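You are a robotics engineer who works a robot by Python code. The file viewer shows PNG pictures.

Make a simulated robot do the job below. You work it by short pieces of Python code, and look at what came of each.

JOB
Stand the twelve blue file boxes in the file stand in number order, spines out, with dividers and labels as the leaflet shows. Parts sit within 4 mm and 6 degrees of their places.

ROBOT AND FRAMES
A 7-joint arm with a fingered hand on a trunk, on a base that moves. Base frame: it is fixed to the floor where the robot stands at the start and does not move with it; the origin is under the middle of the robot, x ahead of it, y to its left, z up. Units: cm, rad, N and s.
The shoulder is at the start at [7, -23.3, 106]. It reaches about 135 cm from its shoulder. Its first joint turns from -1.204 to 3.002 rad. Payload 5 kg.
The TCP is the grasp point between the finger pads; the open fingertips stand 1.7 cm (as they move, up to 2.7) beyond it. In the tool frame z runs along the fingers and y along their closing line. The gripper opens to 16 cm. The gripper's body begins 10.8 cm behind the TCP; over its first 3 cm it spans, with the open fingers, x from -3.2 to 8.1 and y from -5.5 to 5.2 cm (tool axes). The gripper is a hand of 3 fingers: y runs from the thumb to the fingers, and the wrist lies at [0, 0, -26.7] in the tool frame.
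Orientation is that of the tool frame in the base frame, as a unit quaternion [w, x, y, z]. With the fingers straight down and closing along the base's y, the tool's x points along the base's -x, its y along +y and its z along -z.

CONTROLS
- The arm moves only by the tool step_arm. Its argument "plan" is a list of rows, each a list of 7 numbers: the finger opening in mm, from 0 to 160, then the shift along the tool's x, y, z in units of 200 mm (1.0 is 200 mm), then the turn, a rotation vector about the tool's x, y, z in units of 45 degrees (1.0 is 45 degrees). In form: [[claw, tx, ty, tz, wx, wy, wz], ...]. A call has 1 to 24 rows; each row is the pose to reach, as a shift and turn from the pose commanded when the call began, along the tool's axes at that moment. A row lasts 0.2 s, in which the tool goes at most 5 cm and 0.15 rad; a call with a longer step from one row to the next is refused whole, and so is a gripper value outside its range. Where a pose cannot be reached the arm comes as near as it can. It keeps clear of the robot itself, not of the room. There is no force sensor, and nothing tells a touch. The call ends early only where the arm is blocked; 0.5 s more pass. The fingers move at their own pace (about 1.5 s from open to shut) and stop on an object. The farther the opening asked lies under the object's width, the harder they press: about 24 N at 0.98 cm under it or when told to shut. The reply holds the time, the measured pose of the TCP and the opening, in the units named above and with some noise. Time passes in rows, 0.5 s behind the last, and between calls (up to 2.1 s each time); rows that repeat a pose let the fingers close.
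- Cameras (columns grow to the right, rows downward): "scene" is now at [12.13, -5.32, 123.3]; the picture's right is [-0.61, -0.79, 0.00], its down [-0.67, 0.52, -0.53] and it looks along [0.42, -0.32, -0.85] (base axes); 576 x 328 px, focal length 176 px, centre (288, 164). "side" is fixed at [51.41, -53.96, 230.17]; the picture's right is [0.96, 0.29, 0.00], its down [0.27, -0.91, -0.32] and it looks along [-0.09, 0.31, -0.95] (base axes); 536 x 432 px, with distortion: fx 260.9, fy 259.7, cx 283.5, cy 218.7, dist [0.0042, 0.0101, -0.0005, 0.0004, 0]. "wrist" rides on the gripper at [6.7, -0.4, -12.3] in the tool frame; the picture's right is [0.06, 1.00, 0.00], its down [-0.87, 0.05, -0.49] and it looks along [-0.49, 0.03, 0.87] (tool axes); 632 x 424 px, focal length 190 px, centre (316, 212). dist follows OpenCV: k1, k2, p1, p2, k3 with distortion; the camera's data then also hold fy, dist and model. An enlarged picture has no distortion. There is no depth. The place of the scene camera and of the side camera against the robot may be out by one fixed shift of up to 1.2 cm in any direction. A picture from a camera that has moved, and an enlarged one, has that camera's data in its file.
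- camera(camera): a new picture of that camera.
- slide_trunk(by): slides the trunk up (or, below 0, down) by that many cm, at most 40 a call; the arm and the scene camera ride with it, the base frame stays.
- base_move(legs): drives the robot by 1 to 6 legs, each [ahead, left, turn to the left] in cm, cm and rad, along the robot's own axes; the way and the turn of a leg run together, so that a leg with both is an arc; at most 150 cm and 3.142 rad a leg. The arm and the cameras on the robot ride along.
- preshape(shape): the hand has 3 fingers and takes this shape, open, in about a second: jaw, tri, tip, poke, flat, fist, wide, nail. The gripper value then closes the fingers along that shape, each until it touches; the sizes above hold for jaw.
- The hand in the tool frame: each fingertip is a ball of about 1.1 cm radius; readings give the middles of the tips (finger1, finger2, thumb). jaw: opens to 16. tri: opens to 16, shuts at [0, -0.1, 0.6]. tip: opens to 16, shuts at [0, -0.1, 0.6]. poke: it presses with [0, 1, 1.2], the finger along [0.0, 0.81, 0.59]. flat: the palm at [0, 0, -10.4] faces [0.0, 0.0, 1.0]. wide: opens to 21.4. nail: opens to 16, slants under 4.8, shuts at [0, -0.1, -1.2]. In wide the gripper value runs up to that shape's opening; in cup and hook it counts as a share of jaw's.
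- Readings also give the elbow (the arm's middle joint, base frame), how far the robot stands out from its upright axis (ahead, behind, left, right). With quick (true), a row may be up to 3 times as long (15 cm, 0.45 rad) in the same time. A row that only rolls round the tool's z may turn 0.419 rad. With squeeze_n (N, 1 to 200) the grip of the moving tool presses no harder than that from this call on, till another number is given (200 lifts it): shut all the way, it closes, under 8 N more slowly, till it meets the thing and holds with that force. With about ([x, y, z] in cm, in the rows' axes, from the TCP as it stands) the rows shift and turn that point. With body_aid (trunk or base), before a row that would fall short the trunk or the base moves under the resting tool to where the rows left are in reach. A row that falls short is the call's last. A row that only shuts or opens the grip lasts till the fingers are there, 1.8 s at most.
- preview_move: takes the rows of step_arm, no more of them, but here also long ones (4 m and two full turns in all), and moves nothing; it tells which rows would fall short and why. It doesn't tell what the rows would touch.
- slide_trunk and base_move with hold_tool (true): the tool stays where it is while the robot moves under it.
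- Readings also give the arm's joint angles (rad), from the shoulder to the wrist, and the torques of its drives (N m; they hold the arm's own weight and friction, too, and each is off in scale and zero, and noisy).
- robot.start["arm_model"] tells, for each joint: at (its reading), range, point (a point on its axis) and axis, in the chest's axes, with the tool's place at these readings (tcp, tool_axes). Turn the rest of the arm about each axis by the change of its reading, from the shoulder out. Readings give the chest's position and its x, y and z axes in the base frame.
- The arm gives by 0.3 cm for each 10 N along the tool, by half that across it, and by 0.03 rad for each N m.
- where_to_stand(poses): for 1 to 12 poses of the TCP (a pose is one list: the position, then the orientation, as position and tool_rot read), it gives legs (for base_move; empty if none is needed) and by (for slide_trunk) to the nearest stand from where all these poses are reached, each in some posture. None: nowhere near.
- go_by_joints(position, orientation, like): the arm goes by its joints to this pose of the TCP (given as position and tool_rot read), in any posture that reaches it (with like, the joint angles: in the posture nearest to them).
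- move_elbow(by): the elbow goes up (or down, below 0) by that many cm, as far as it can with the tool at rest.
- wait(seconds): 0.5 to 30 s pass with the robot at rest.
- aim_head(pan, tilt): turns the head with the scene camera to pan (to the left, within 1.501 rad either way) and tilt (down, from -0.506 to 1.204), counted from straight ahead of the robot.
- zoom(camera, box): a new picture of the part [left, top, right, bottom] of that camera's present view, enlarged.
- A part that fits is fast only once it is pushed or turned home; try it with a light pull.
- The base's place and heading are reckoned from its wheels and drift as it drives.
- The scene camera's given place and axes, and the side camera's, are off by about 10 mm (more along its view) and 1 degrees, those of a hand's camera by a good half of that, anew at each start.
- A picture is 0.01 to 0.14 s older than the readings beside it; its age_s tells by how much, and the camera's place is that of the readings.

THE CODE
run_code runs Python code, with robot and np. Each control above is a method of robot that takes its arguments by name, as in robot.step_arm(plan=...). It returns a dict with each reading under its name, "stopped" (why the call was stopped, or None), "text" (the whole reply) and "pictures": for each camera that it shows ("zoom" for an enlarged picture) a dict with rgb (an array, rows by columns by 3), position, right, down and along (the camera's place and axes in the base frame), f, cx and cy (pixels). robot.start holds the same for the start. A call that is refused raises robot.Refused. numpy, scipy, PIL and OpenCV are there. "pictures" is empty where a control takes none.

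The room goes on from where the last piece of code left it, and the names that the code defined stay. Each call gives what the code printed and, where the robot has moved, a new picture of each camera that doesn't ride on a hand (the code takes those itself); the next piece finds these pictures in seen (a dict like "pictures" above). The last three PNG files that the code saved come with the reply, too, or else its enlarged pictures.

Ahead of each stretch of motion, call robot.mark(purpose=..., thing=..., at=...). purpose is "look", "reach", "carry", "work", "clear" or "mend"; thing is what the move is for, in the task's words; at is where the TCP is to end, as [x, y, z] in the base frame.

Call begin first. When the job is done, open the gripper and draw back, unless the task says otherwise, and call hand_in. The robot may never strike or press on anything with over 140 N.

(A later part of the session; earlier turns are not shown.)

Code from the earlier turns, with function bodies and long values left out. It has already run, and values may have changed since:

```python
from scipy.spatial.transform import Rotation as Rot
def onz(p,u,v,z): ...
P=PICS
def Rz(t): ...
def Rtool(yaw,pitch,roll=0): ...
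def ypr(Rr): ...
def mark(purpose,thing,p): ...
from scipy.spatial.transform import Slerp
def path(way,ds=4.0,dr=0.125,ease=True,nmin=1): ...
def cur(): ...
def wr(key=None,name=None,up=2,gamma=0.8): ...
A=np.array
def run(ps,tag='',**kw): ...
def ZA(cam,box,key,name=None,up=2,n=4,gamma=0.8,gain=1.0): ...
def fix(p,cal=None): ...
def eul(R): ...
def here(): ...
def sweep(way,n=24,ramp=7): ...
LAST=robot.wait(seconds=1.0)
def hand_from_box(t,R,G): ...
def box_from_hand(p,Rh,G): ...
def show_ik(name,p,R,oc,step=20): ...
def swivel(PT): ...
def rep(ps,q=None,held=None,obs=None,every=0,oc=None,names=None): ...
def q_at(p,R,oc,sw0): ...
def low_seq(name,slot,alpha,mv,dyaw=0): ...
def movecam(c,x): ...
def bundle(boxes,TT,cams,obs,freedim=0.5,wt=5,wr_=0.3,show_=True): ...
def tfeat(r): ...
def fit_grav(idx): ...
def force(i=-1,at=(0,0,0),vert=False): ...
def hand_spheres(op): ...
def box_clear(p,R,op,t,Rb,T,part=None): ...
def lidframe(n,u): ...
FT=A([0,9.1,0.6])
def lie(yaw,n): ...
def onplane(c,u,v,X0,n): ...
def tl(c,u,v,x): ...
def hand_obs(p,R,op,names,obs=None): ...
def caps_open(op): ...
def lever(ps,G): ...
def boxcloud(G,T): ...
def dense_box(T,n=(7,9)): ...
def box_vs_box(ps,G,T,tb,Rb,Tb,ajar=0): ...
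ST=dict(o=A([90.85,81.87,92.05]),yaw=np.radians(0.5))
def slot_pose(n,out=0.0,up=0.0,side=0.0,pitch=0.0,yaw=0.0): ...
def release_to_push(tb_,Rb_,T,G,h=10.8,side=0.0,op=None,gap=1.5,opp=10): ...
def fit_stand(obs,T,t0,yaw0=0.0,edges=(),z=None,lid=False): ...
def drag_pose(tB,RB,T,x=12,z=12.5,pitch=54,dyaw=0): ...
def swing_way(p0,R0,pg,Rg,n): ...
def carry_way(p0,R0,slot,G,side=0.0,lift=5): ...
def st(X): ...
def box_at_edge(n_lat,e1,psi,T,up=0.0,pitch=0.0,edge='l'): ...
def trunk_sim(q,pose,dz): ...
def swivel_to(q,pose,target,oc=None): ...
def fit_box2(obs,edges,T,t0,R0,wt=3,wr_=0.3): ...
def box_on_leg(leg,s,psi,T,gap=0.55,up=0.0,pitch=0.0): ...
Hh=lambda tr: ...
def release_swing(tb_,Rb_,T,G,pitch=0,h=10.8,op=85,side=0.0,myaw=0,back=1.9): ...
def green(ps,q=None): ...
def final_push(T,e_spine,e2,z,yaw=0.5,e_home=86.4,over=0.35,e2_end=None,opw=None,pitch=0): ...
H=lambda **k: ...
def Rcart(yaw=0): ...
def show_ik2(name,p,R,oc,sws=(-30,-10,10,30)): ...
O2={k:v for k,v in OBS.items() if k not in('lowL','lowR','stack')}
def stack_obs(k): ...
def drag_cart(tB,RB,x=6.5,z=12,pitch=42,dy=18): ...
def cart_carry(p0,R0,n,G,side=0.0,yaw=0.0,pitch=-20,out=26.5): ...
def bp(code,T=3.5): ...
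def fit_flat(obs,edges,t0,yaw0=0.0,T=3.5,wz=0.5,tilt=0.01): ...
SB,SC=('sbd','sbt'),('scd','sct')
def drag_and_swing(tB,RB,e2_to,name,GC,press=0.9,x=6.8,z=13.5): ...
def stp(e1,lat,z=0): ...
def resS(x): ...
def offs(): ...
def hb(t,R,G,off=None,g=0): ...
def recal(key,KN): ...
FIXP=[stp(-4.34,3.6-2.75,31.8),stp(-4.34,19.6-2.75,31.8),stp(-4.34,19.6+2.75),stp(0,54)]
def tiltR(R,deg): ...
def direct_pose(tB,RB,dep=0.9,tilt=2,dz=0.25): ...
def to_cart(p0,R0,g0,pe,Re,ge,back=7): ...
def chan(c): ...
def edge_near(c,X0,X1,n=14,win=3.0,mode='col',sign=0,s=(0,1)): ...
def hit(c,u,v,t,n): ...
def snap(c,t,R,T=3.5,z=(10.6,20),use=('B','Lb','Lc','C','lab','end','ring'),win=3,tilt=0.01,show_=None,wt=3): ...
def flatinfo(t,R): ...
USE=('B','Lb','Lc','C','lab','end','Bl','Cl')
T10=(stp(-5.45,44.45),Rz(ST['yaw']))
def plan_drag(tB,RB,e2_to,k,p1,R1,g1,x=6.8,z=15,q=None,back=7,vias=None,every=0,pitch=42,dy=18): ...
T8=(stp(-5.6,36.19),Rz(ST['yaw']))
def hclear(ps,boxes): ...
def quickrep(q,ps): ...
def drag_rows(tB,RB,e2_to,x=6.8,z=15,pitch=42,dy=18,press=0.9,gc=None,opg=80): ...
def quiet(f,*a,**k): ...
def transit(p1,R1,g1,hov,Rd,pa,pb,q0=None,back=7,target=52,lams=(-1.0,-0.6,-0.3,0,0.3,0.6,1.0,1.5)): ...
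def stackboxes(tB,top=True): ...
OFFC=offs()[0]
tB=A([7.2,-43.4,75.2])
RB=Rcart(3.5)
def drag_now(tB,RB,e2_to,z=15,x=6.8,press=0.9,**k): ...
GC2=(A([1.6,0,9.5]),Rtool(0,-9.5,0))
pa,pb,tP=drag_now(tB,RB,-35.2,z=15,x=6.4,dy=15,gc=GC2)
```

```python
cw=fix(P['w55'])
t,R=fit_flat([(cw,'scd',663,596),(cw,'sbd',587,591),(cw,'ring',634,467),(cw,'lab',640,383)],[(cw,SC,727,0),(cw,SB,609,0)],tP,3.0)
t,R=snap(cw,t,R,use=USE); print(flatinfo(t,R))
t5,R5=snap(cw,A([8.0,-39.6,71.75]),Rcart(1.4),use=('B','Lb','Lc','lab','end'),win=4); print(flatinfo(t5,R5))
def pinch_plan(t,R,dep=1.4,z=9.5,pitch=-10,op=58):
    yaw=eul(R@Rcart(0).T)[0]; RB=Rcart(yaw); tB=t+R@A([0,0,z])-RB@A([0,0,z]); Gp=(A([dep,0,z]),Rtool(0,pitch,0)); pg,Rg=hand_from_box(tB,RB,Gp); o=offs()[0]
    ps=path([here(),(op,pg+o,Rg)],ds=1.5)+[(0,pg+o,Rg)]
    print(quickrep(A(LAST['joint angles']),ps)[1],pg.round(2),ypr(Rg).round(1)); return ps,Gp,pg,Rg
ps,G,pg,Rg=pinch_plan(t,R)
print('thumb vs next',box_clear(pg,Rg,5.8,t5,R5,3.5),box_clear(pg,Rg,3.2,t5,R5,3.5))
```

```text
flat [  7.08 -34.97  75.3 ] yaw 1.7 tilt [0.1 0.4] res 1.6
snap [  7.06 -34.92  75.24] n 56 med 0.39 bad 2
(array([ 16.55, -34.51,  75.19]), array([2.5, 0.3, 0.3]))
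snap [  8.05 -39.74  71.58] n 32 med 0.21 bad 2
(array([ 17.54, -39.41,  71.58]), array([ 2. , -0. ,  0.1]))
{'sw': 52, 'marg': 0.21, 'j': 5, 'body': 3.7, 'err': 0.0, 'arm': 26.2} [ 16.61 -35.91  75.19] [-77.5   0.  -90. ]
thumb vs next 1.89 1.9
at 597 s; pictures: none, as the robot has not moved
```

```python
mark('reach','file box 11',pg)
run(ps,'pinch11')
wr('w56'); wr('w56','w56.png'); cw=fix(P['w56']); ph,Rh=cur()
t,R=snap(cw,*box_from_hand(ph,Rh,G),use=USE,win=5); G=((ph-t)@R,R.T@Rh); print(G[0],ypr(G[1]))
O2['b8']=([85.0,43.5,92],[110,48.5,124]); O2.pop('stack',None)
g0,p0,R0=here()
way=cart_carry(p0,R0,11,G,side=-1.5,out=27); pc,qk=sweep(way,24,7)
q2=rep(pc,held=boxcloud(G,3.5),obs=O2,names=['b10','b8','up','mid','d5','postR','tape'])
```

```text
pinch11 t 599.6 stop None room [ 16.8  -36.17  75.02] ypr [-77.35   0.08 -90.  ] open 3.32 q [-0.61 -0.03  0.87  1.78  1.22 -0.35  0.35] el [-32.   5.  84.] zc 131.83
   model [-0.61 -0.01  0.85  1.76  1.24 -0.36  0.35]
snap [  7.07 -35.03  75.28] n 55 med 0.35 bad 4
[1.55 0.21 9.67] [ -0.11 -10.26   0.27]
sweep: max step 5.5 0.168
rows 24 q [-0.24  0.22  0.31  2.03  0.56  0.13  1.67] sw 22 marg 0.23 j5 err 0.01 body 3.5 green 31.3 arm 26.3 cart hand 3.4 b10 [23, 41]
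    {'b10': 3.4, 'b8': 9.8, 'up': 8.1, 'mid': 6.4, 'd5': 8.4, 'postR': 13.2, 'tape': 10.3}
at 600 s; pictures: scene, side, w56.png
```

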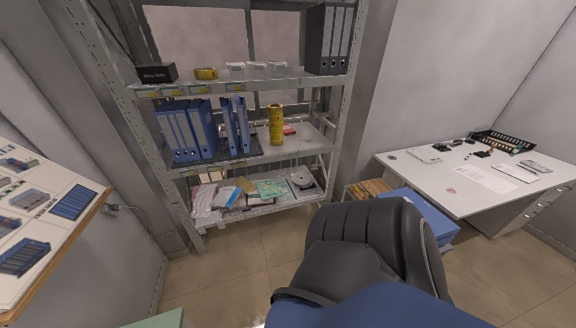

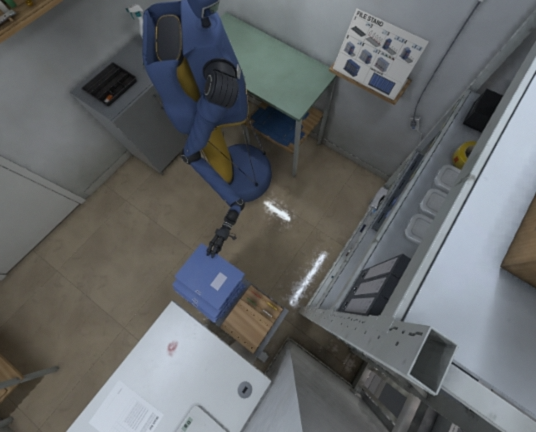

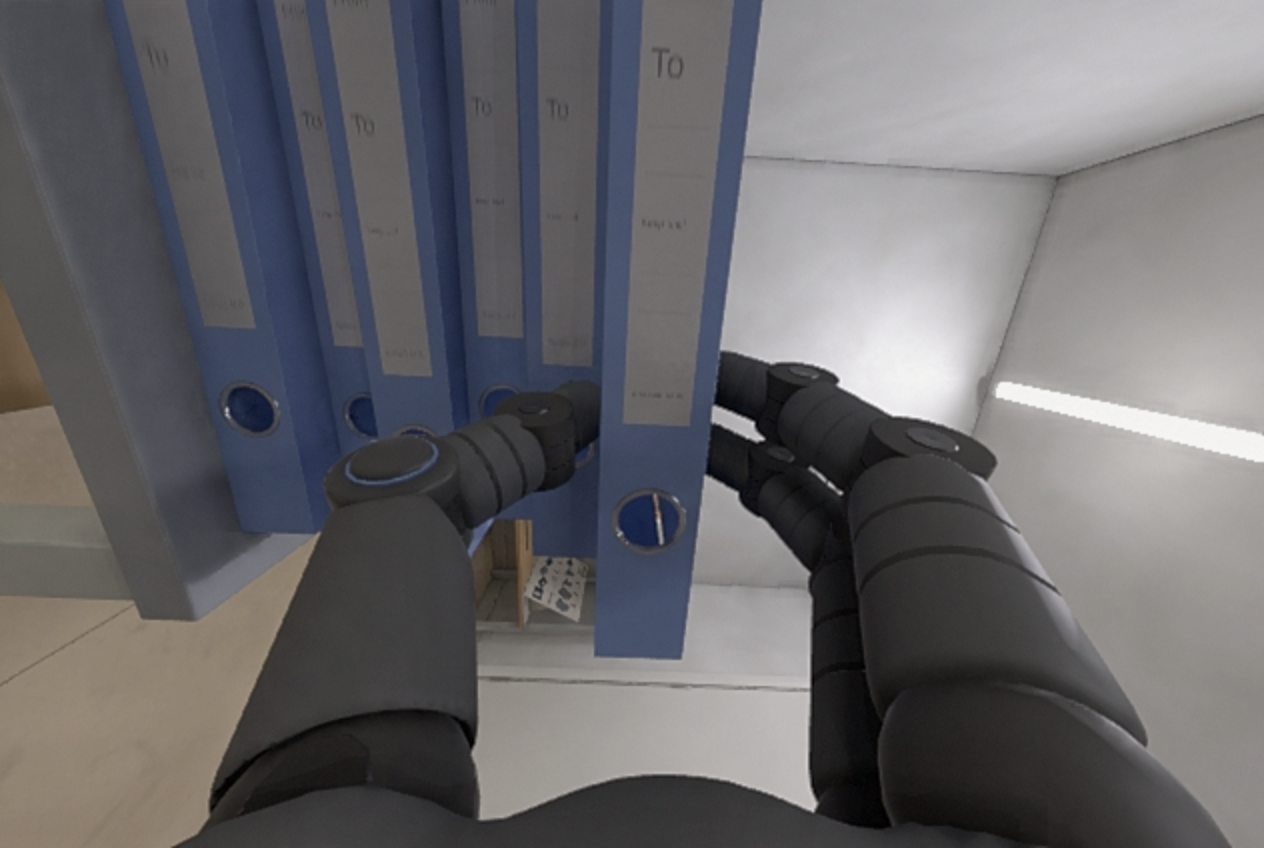

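```python
r=robot.camera(camera='wrist'); print(r.get('opening'),r.get('fingertips'),r['text'][:200])
if r.get('opening',3.2)<3.36:
    mark('carry','file box 11',pc[-1][1])
    run(pc,'carry11',quick=qk)
    wr('w57'); wr('w57','w57.png'); print(here()[1],ypr(here()[2]))
    ZA('scene',[145,85,285,185],'s57','s57.png')
    cw=fix(P['w57']); ph,Rh=cur(); t,R=box_from_hand(ph,Rh,(G[0]-A([0,0,0.2]),Rtool(-1,-14,1)))
    tb,Rb=snap(cw,t,R,use=USE,win=5,tilt=0.05); print((ph-tb)@Rb, ypr(Rb.T@Rh))
```

```text
None None taken
carry11 t 605.6 stop None room [ 57.85  32.26 103.75] ypr [  0.37 -30.16   0.12] open 3.2 q [-0.25  0.23  0.3   2.05  0.59  0.13  1.67] el [-9.  9. 79.] zc 131.96
   model [-0.24  0.22  0.31  2.03  0.56  0.13  1.67]
[ 58.09  32.29 103.67] [  0.38 -30.26   0.31]
snap [58.91 31.74 93.95] n 54 med 0.62 bad 13
[1.56 0.37 9.74] [ -0.45 -14.93   1.04]
at 606 s; pictures: scene, side, w57.png, s57.png
```

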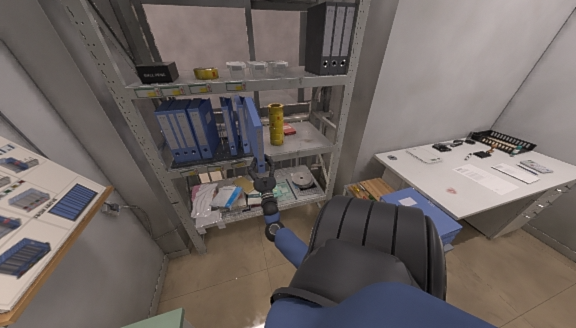

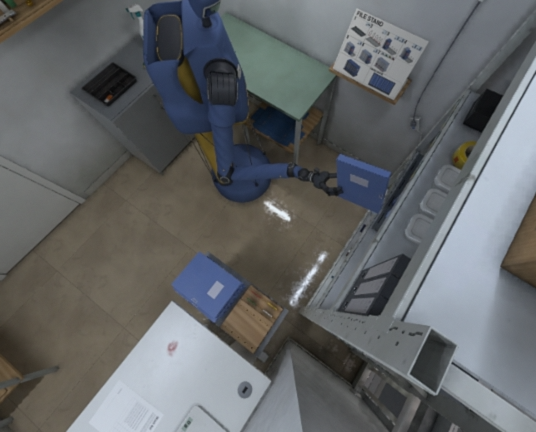

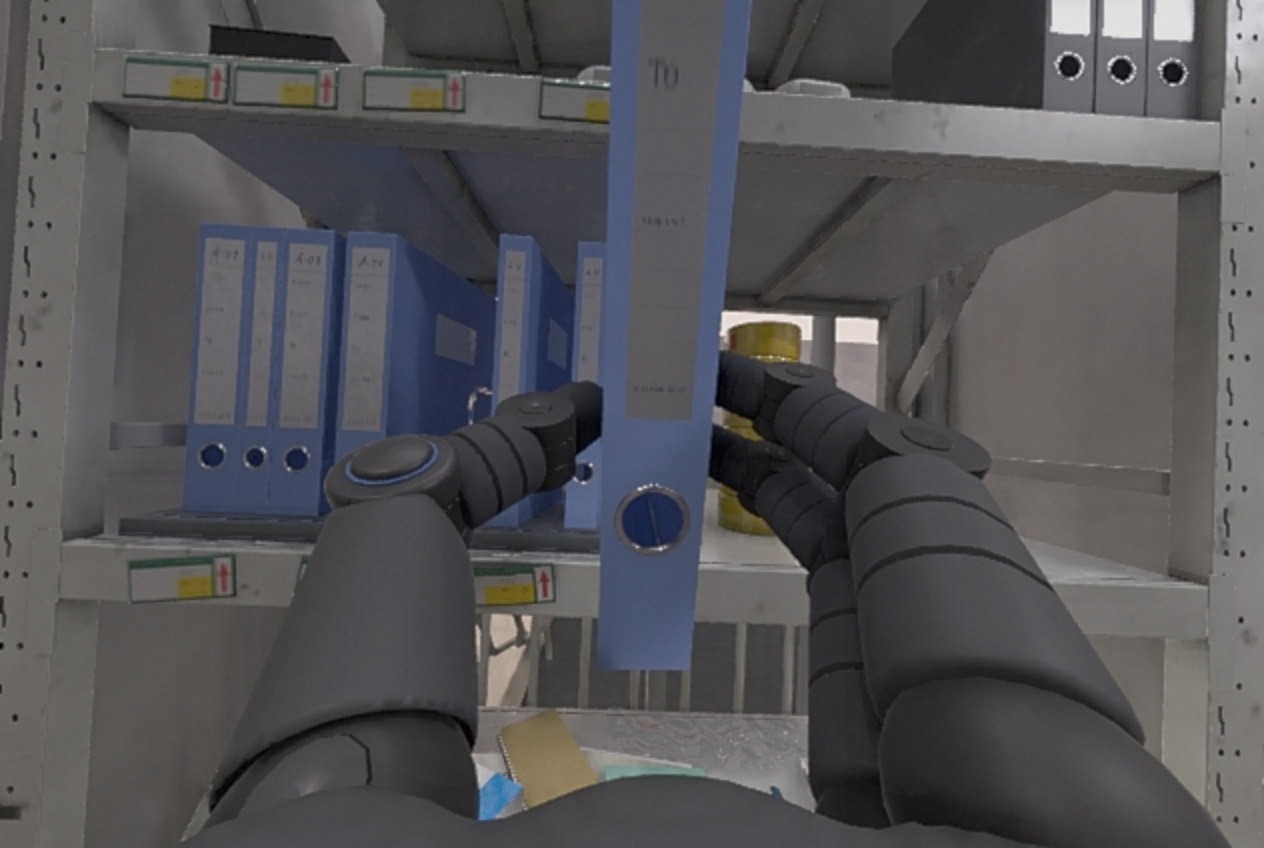

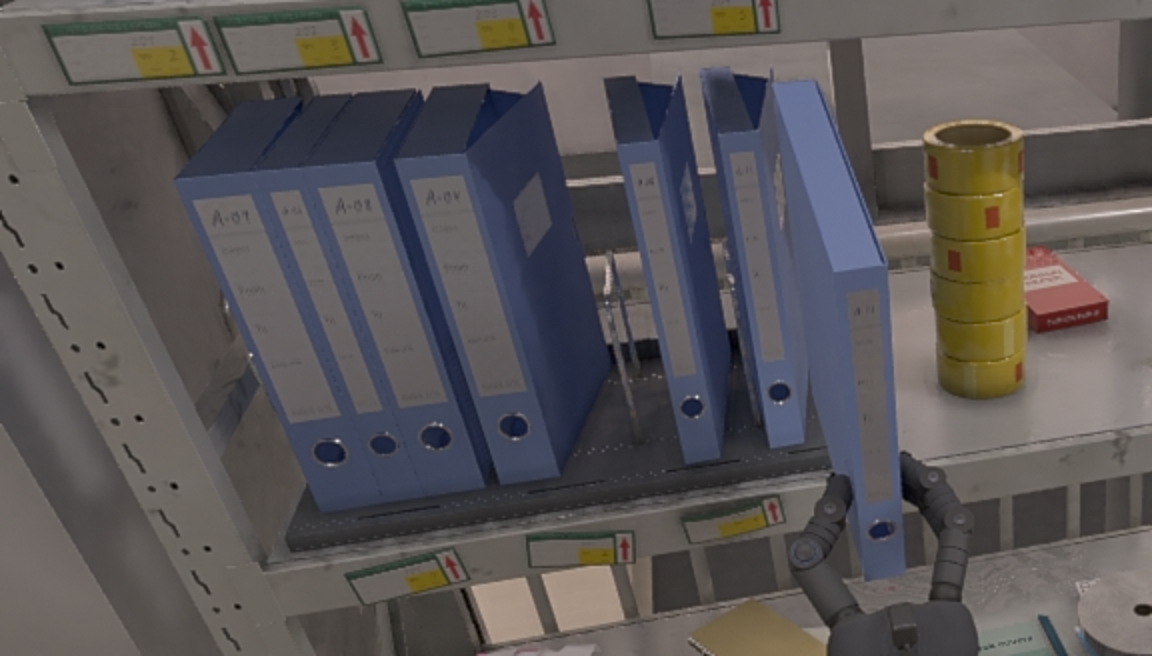

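```python
cs=recal('s57',[(X,u,v) for X,(u,v) in zip(FIXP[:3],[(178,181),(396,157),(559,476)])]+[(stp(0,30),640,442)])
tb,Rb=fit_box2([(cw,'scd',691,670),(cw,'sbd',597,669),(cs,'sbd',865,580),(cs,'scd',906,574),(cs,'sbt',833,271),(cs,'sct',887,263),(cs,'obt',773,84),(cs,'oct',816,81)],[(cw,SC,752,0),(cw,SB,612,0),(cw,SB,603,330),(cw,SC,722,310)],3.5,tb,Rb,wt=0.3,wr_=0.1)
print((ph-tb)@Rb, ypr(Rb.T@Rh))
ZA('scene',[240,126,260,139],'zz','zz.png',up=1)
c48=fix(P['w48'])
t,R=fit_stand([(c48,'sbd',586,662),(c48,'scd',680,663)],3.5,T10[0],0.5,edges=[(c48,'sb',589,10),(c48,'sc',725,10)]); print(st(t),[st(onz(c48,u/2,v/2,92.05)) for u,v in ((632,702),(482,703))])
t,R=fit_stand([(cw,'sbt',578,242),(cw,'sbd',565,528)],3.5,T10[0],0.5); print(st(t))
t,R=fit_stand([(cw,'sbt',499,235),(cw,'sct',532,237),(cw,'scd',519,527)],3.5,T8[0],2); print(st(t))
t,R=fit_stand([(cw,'sbt',347,232),(cw,'sct',397,234)],5.5,stp(-4.34,19.6),0.5); print(st(t))
t,R=fit_stand([(cw,'sbt',200,224),(cw,'sbd',183,512)],5.5,stp(-4.34,3.6),0.5); print(st(t))
```

```text
recal 3.2
fit [58.45 31.77 94.3 ] st [-32.83 -49.82   2.25] [  2.2  -14.24  -1.23] res 2.2
[1.76 0.31 9.31] [ -2.   -15.89   0.93]
stand fit [86.34 37.44  0.14  0.  ] res [-2.3 -0.  -1.6 -0.2 -1.3 -1.4 -0.1  0. ]
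[ -4.89 -44.39   0.  ] [array([ -6.47, -44.36,   0.  ]), array([ -6.5 , -39.51,   0.  ])]
stand fit [86.07 37.41  0.5   0.  ] res [ 1.   0.8 -1.1  1.3  0.   0. ]
[ -5.16 -44.42   0.  ]
stand fit [85.42 45.91  3.74  0.  ] res [ 1.2 -0.1  0.8  0.8 -2.2  1.4  0.5  0. ]
[ -5.74 -35.91   0.  ]
stand fit [86.55 62.33 -0.15  0.  ] res [ 0.2 -0.4 -0.2  0.4 -0.2  0. ]
[ -4.47 -19.5    0.  ]
stand fit [86.59 78.35  0.5   0.  ] res [ 1.6 -0.7 -1.5 -1.6  0.   0. ]
[-4.29 -3.49  0.  ]
at 606 s; pictures: zz.png
```

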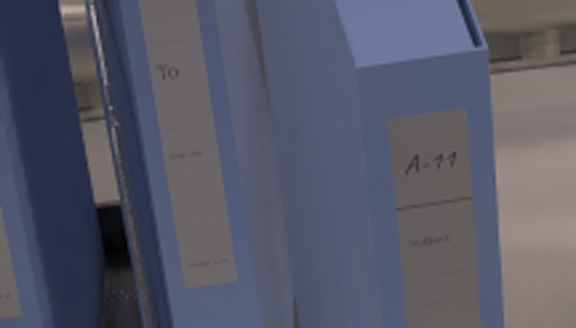

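```python
G=(A([1.7,0.33,9.35]),Rtool(-1.4,-16.5,0.9))
off=offs(); print(off[0],eul(off[1]))
T10=(stp(-5.0,44.45),Rz(ST['yaw'])); T8=(stp(-5.7,35.95),Rz(ST['yaw']+np.radians(3)))
W=[here()]+[hb(*slot_pose(11,**k),G,off) for k in (dict(out=20,up=1.3,pitch=-8,side=-1.4),dict(out=12,up=0.7,pitch=-3.5,side=-1.0),dict(out=6.5,up=0.25,pitch=-1,side=-0.25),dict(out=4.0,up=-0.1,pitch=0,side=0.0))]
ps=path(W,ds=2.6,dr=0.08)
rep(ps,held=boxcloud(G,3.5),obs=O2,names=['d5','up','mid','tray','b8'])
print([box_clear(ps[-1][1]-off[0],ps[-1][2],op,*T10,3.5) for op in (3.1,4.8)],[box_clear(ps[-1][1]-off[0],ps[-1][2],op,*T8,3.5) for op in (3.1,4.8)])
print(box_vs_box([(g,p-off[0],off[1].T@R) for g,p,R in ps],G,3.5,*T10,3.5).round(2))
```

```text
[ 0.23  0.04 -0.08] [ 0.11 -0.09  0.17]
rows 12 q [ 0.15  0.41  0.32  1.58  0.44 -0.11  1.78] sw 20 marg 0.50 j4 err 0.00 body 9.0 green 31.8 arm 15.8 mid hand -1.3 b10 [11, 1]
    {'d5': 2.3, 'up': 3.3, 'mid': 1.7, 'tray': 0.0, 'b8': 4.8}
[-0.04, -0.05] [5.02, 4.46]
[3.66 1.75 1.43 1.43 1.39 1.29 1.17 1.   0.68 0.34 0.14 0.05]
at 606 s; pictures: none, as the robot has not moved
```

```python
W[-1]=hb(*slot_pose(11,out=4.15,up=-0.1,side=0.0),G,off); ps=path(W,ds=2.6,dr=0.08)
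mark('carry','file box 11',ps[-1][1])
run(ps,'in11')
wr('w58'); wr('w58','w58.png'); print(force(-1),here()[1])
ZA('scene',[145,85,285,185],'s58','s58.png')
cw=fix(P['w58']); ph,Rh=cur(); t,R=box_from_hand(ph,Rh,G)
tb,Rb=snap(cw,t,R,use=('Lb','Lc','C','lab','end','Cl'),win=4,tilt=0.03); print((ph-tb)@Rb, ypr(Rb.T@Rh),st(tb),eul(Rb))
```

```text
in11 t 608.4 stop None room [ 84.57  34.17 101.19] ypr [ -1.21 -16.68   0.85] open 3.15 q [ 0.14  0.4   0.33  1.61  0.45 -0.11  1.76] el [12. 17. 82.] zc 131.93
   model [ 0.14  0.41  0.32  1.58  0.45 -0.11  1.78]
(array([-1.4, -1.6,  0.6]), array([2.7, 0.8, 0.9]), array([ 0.6, -1.7,  0. , -0.1, -0.7, -0.2,  0.3])) [ 84.71  34.18 101.22]
snap [82.95 33.99 91.63] n 29 med 0.29 bad 4
[1.61 0.19 9.56] [  2.05 -16.67   1.35] [ -8.31 -47.81  -0.42] [-3.41 -0.02 -0.48]
at 608 s; pictures: scene, side, w58.png, s58.png
```

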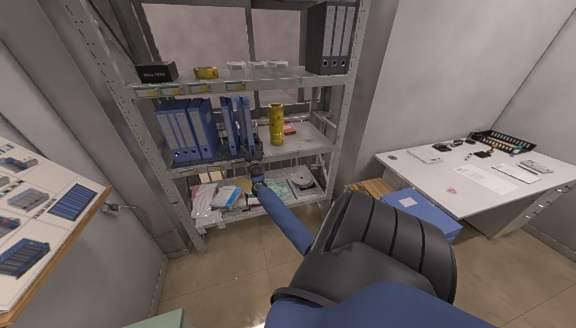

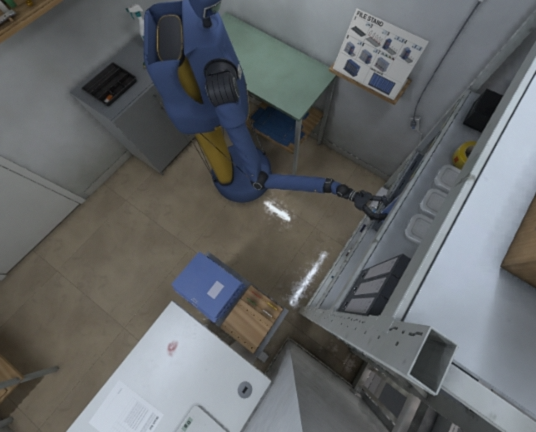

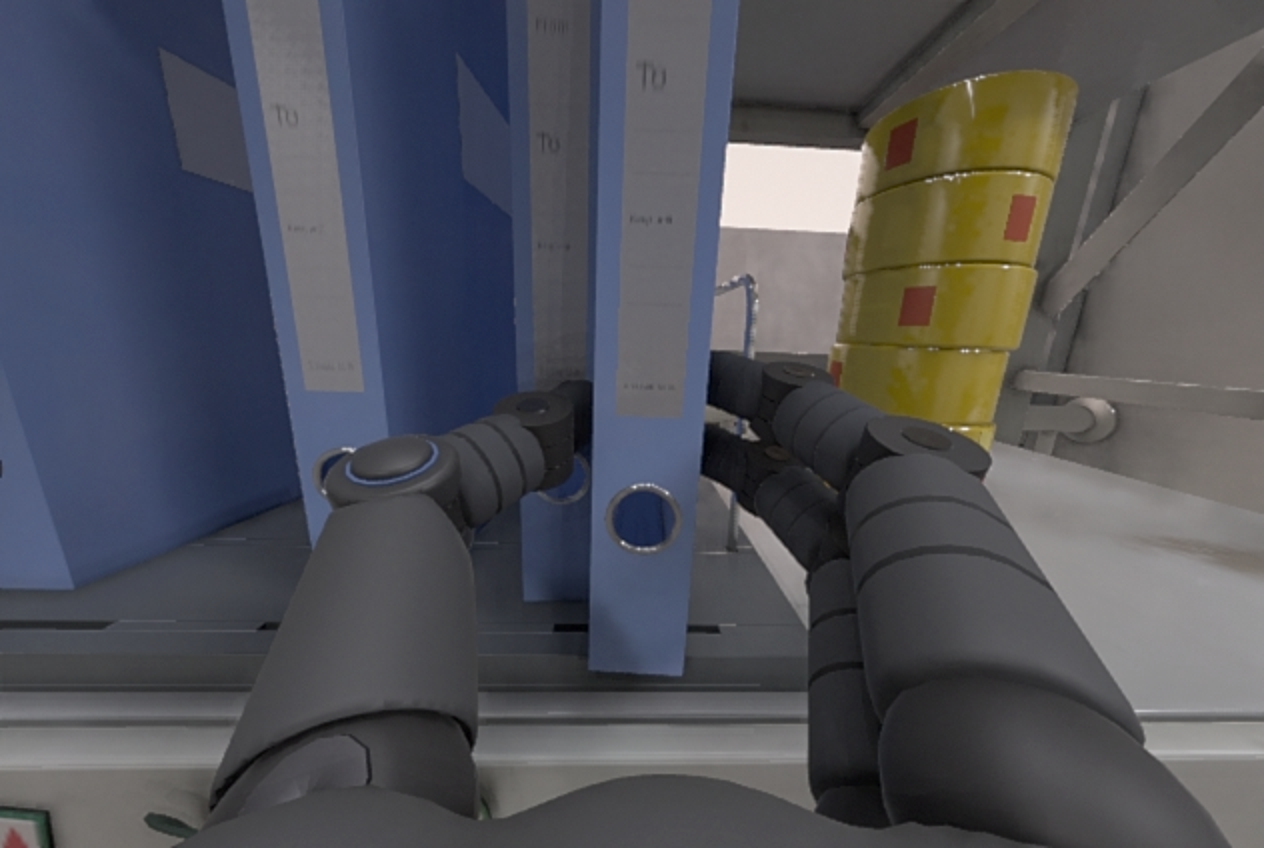

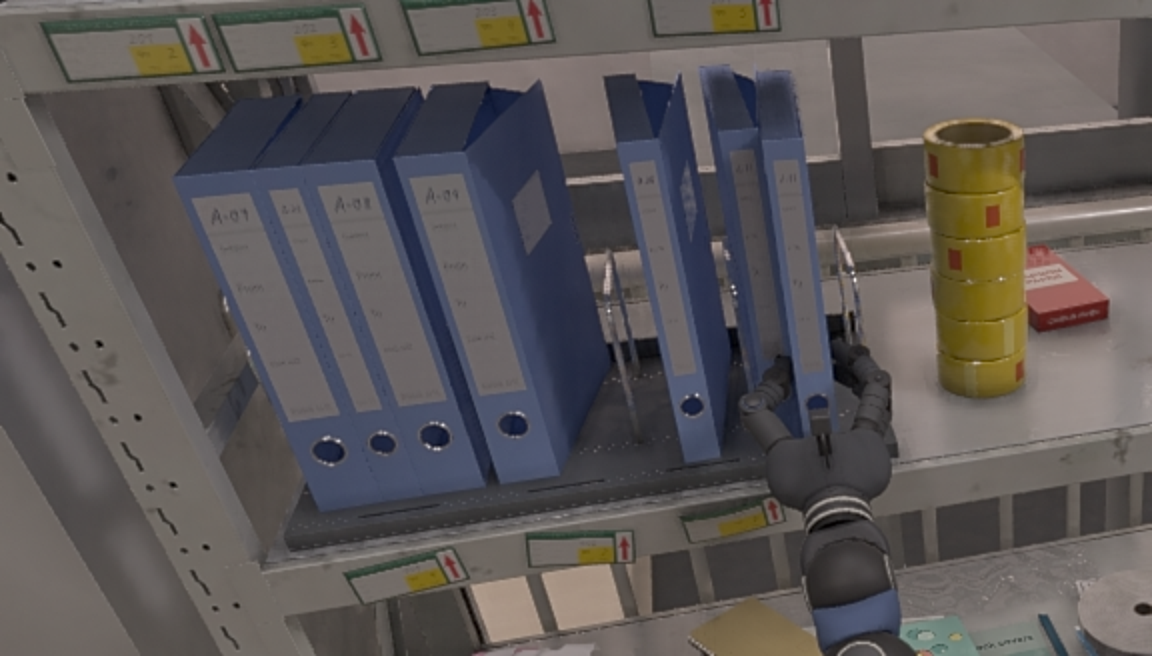

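```python
def release_back(tb,lat,pitch=-12,h=10.3,op=50,dlat=0.0):
    g0,p0,R0=here(); o=offs(); Rp=o[1]@Rtool(0.5,pitch,0); s=st(tb); a_=np.radians(abs(pitch)); fr=0.6*np.cos(a_)+1.5*np.sin(a_)+1.1
    pb=stp(s[0]-fr-0.7,lat,h)+o[0]
    ps=[(op,p0,R0)]+path([(op,p0,R0),(op,p0+(pb-p0)*A([0.6,0.3,0.4])+A([0,dlat,0]),Slerp([0,1],Rot.from_matrix([R0,Rp]))(0.5).as_matrix()),(op,pb,Rp)],ds=1.6)+[(0,pb,Rp)]
    return ps,fr
ps,fr=release_back(tb,47.9)
print(fr,[box_clear(p-offs()[0],R,g/10,tb,Rb,3.5) for g,p,R in ps],[box_clear(p-offs()[0],R,g/10,*T10,3.5) for g,p,R in ps])
mark('clear','file box 11',ps[-1][1])
run(ps,'rel11')
wr('w59'); wr('w59','w59.png'); ZA('scene',[145,85,285,185],'s59','s59.png')
```

```text
1.9987560966669224 [0.47, 0.51, 0.62, 0.77, 1.19, 1.5, 0.53] [-0.0, 0.61, 1.83, 3.03, 3.95, 4.4, 4.33]
rel11 t 613.3 stop None room [ 80.19  33.91 102.27] ypr [  0.58 -11.84  -0.08] open 0.01 q [ 0.06  0.4   0.34  1.76  0.42 -0.28  1.74] el [ 9. 15. 81.] zc 131.89
   model [ 0.06  0.4   0.35  1.75  0.41 -0.27  1.75]
at 613 s; pictures: scene, side, w59.png, s59.png
```

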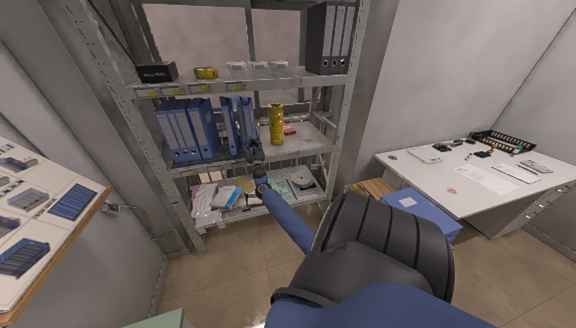

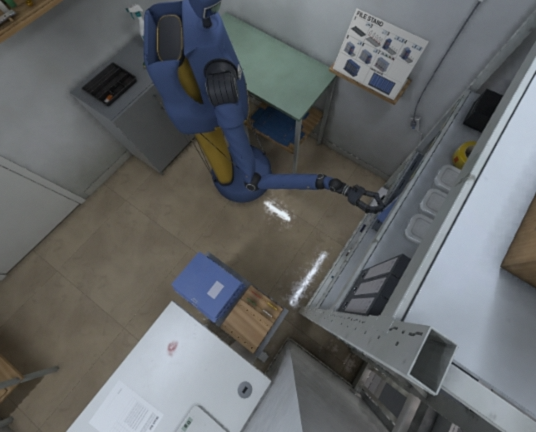

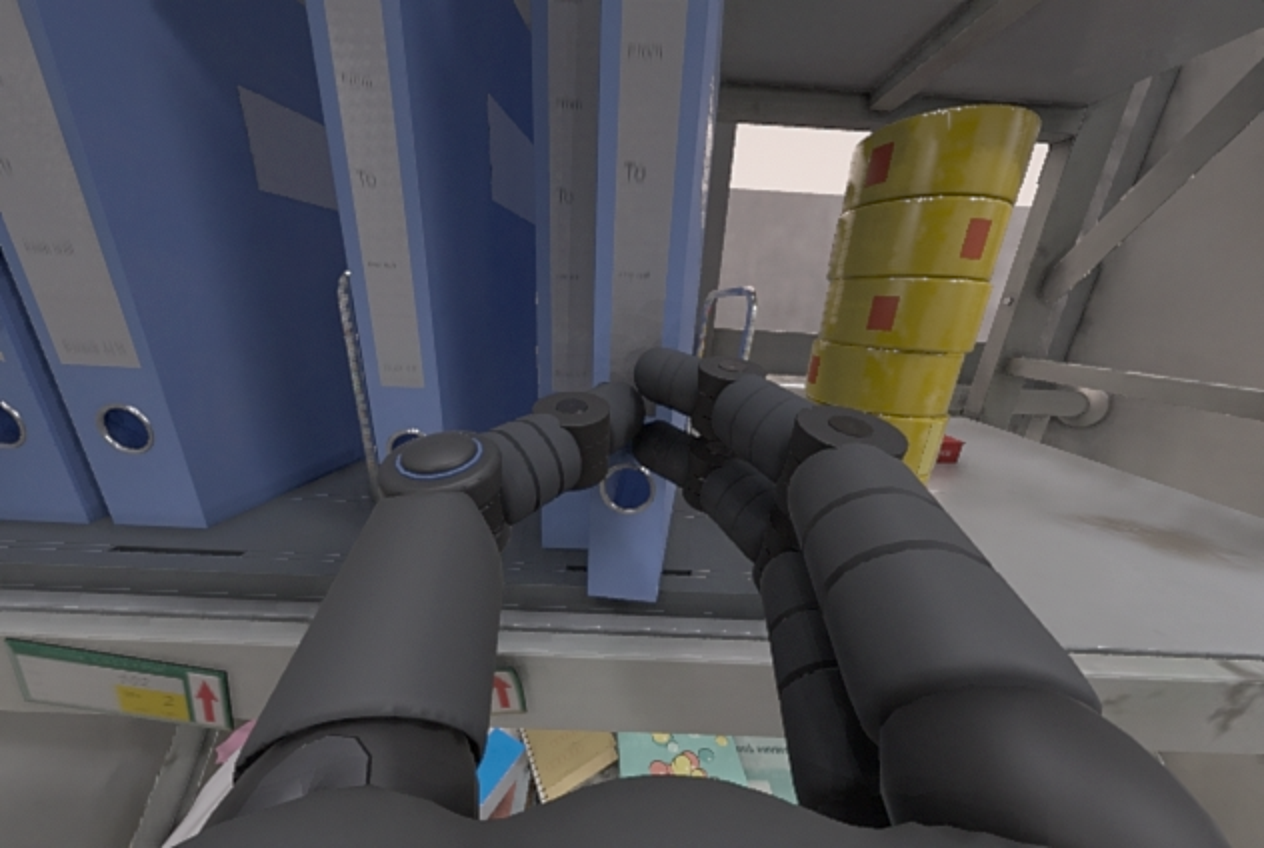

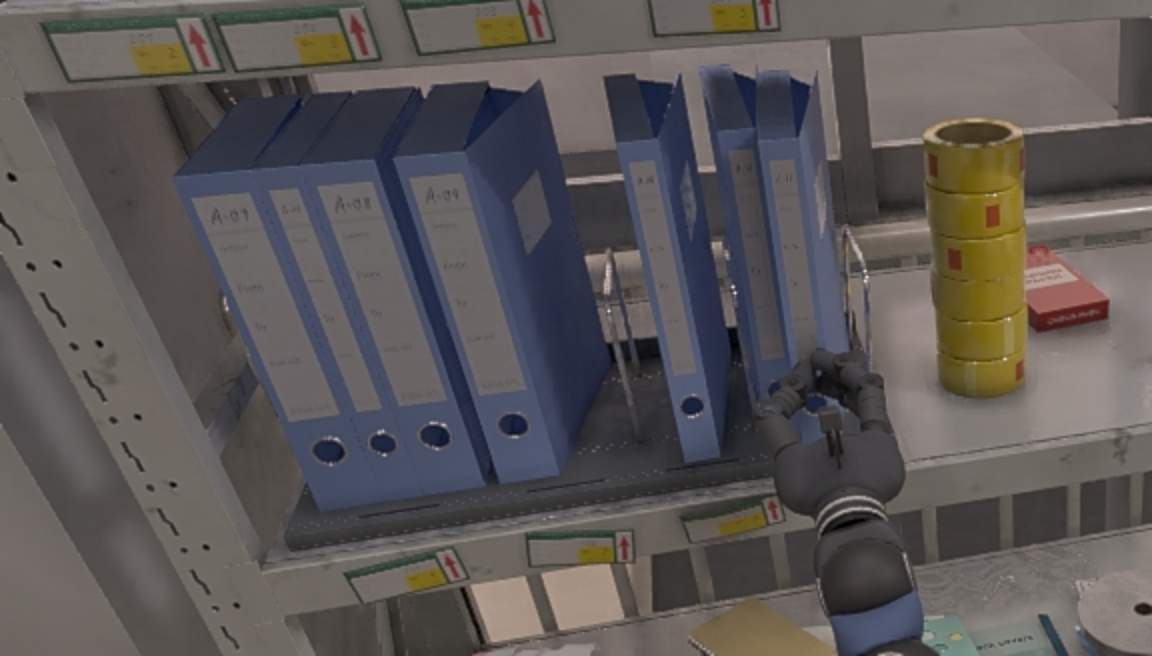

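```python
ZA('wrist',[315,125,405,185],'zz','zz.png',up=2,n=2)
ZA('scene',[232,105,262,145],'zz2','zz2.png',up=2)
cw=fix(P['w59'])
t,R=fit_stand([(cw,'sbd',587,597),(cw,'scd',656,602)],3.5,tb,-4,edges=[(cw,'sb',602,10),(cw,'sc',708,10)]); print(st(t)); t11s,R11s=t,R
t,R=fit_stand([(cw,'sbd',542,547)],3.5,T10[0],0.5,edges=[(cw,'sb',533,10)]); print(st(t))
print([st(onz(cw,u/2,v/2,92.05)) for u,v in ((567,569),(691,573),(112,549),(243,554))])
```

```text
stand fit [82.72 34.27 -2.15  0.  ] res [-0.6 -0.4 -1.1 -0.1  0.4 -1.5  0.6  0. ]
[ -8.55 -47.52   0.  ]
stand fit [86.69 37.45  0.5   0.  ] res [-0.2  0.  -0.1  0.   0. ]
[ -4.55 -44.38   0.  ]
[array([ -6.43, -44.46,   0.  ]), array([ -6.29, -51.47,   0.  ]), array([ -6.5 , -19.66,   0.  ]), array([ -6.42, -26.6 ,   0.  ])]
at 613 s; pictures: zz.png, zz2.png
```

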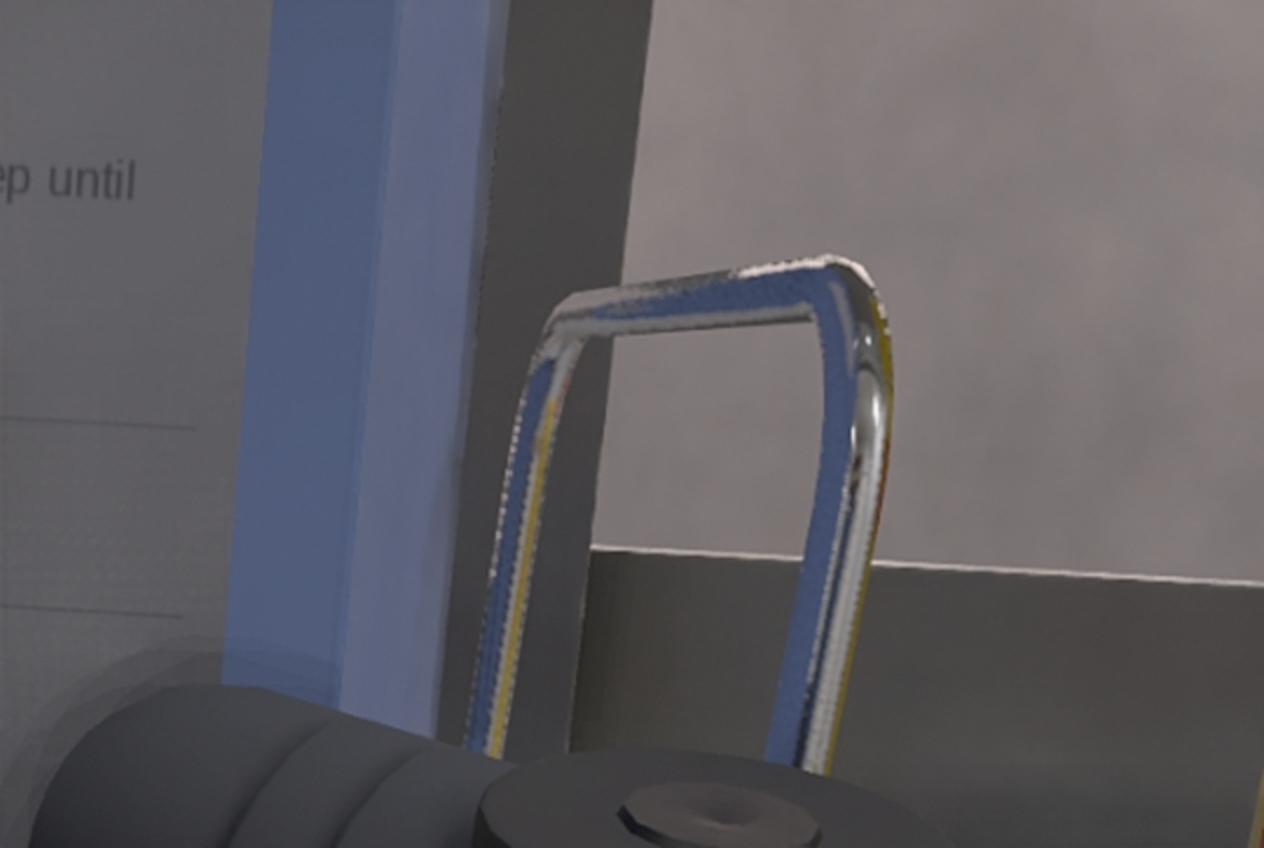

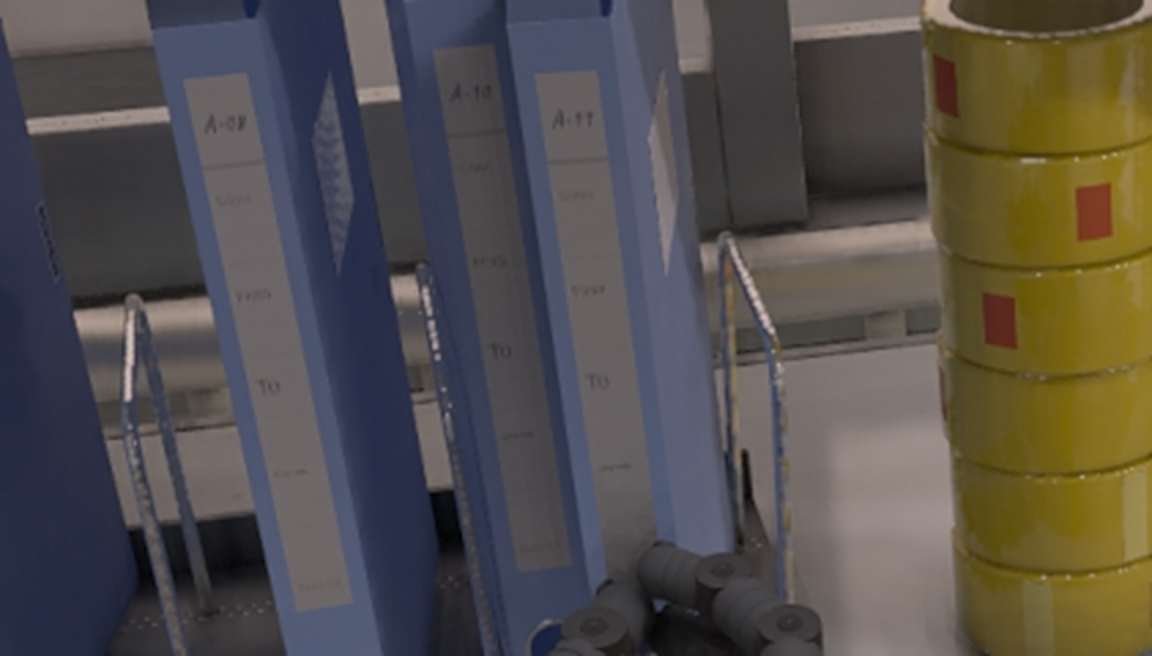

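```python
g0,p0,R0=here(); o=offs()
pe=stp(-6.15,48.4,10.3)+o[0]
pp=path([here(),(0,pe,R0)],ds=1.1)
tB=A([8.0,-39.7,71.55]); RB=Rcart(1.5); OFFC=A([0.4,-0.22,-0.25])
hov,Rd,pa,pb,tP=drag_rows(tB,RB,-36.8,z=15,x=8.5,dy=17,gc=GC2)
q1=quickrep(A(LAST['joint angles']),pp)[0]
pc,qk,qb=transit(pe,R0,0,hov,Rd,pa,pb,q0=q1,back=6)
print(hclear(pc,stackboxes(tB))[-9:].round(1),hclear(pa,stackboxes(tB,False)).round(1),hclear(pb,stackboxes(tB,False)).round(1))
T11=(stp(-4.4,48.0),Rz(ST['yaw']))
print([box_clear(p,R,g/10,*T11,3.5) for g,p,R in pc[:7]],[box_clear(p,R,g/10,*T8,3.5) for g,p,R in pp[-1:]+pc[:7]])
rep(pc,q=q1,obs=O2,names=['mid','postR','tape','rack']); print([int(g) for g,p,R in pc])
```

```text
-0.3 True {'sw': 37, 'marg': 0.16, 'j': 5, 'body': 4.8, 'err': 0.02, 'arm': 16.8} {'sw': 50, 'marg': 0.24, 'j': 5, 'body': 3.7, 'err': 0.04, 'arm': 25.5} [-0.58 -0.02  0.86  1.74  1.22 -0.38  0.35]
[14.3 10.6  7.8  6.2  4.7  3.1  2.1  1.6  1.5] [1.5 1.5 1.5 2.  2.3 2.3 2.3] [3.5 4.  3.1 2.4 2.1 2.2 2.4 2.6]
[-0.33, 0.76, 3.36, 7.02, 9.74, 12.24, 15.73] [6.53, 6.68, 7.42, 8.98, 10.69, 14.21, 18.41, 22.4]
rows 24 q [-0.51  0.01  1.39  1.84  0.17 -1.1   0.64] sw 37 marg 0.16 j5 err 0.02 body 4.8 green 35.8 arm 16.8 mid hand -1.5 b10 [0, 1]
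    {'mid': 7.1, 'postR': 29.5, 'tape': 12.6, 'rack': 14.6}
[0, 0, 0, 7, 24, 40, 56, 72, 85, 96, 106, 115, 125, 135, 145, 151, 153, 155, 157, 159, 160, 160, 160, 160]
at 613 s; pictures: none, as the robot has not moved
```

```python
mark('work','file box 11',pe)
if run(pp,'push11'):
    print(force(-1)); wr('w60'); wr('w60','w60.png')
    mark('reach','file box 05',hov)
    run(pc,'to05',quick=qk)
    wr('w61'); wr('w61','w61.png'); print(here()[1],offs()[0])
    ZA('scene',[145,85,285,185],'s61','s61.png')
```

```text
push11 t 615.0 stop None room [ 84.88  33.4  102.47] ypr [  0.33 -11.67   0.01] open 0.01 q [ 0.12  0.44  0.34  1.66  0.39 -0.26  1.78] el [13. 15. 83.] zc 131.93
   model [ 0.13  0.44  0.34  1.63  0.38 -0.24  1.79]
(array([-7.9, -0.9,  0. ]), array([3. , 0.8, 0.8]), array([ 1.7,  1.2,  1. , -1.5, -0.5, -0.4,  0. ]))
to05 t 620.9 stop None room [ 21.24 -41.41  70.16] ypr [-71.94  41.99 -90.06] open 15.86 q [-0.43 -0.01  1.44  1.86  0.23 -1.1   0.5 ] el [-26.   9.  81.] zc 131.93
   model [-0.51  0.01  1.38  1.84  0.17 -1.1   0.65]
[ 21.54 -41.83  69.94] [ 0.31 -0.41 -0.22]
at 621 s; pictures: scene, side, w60.png, w61.png, s61.png
```

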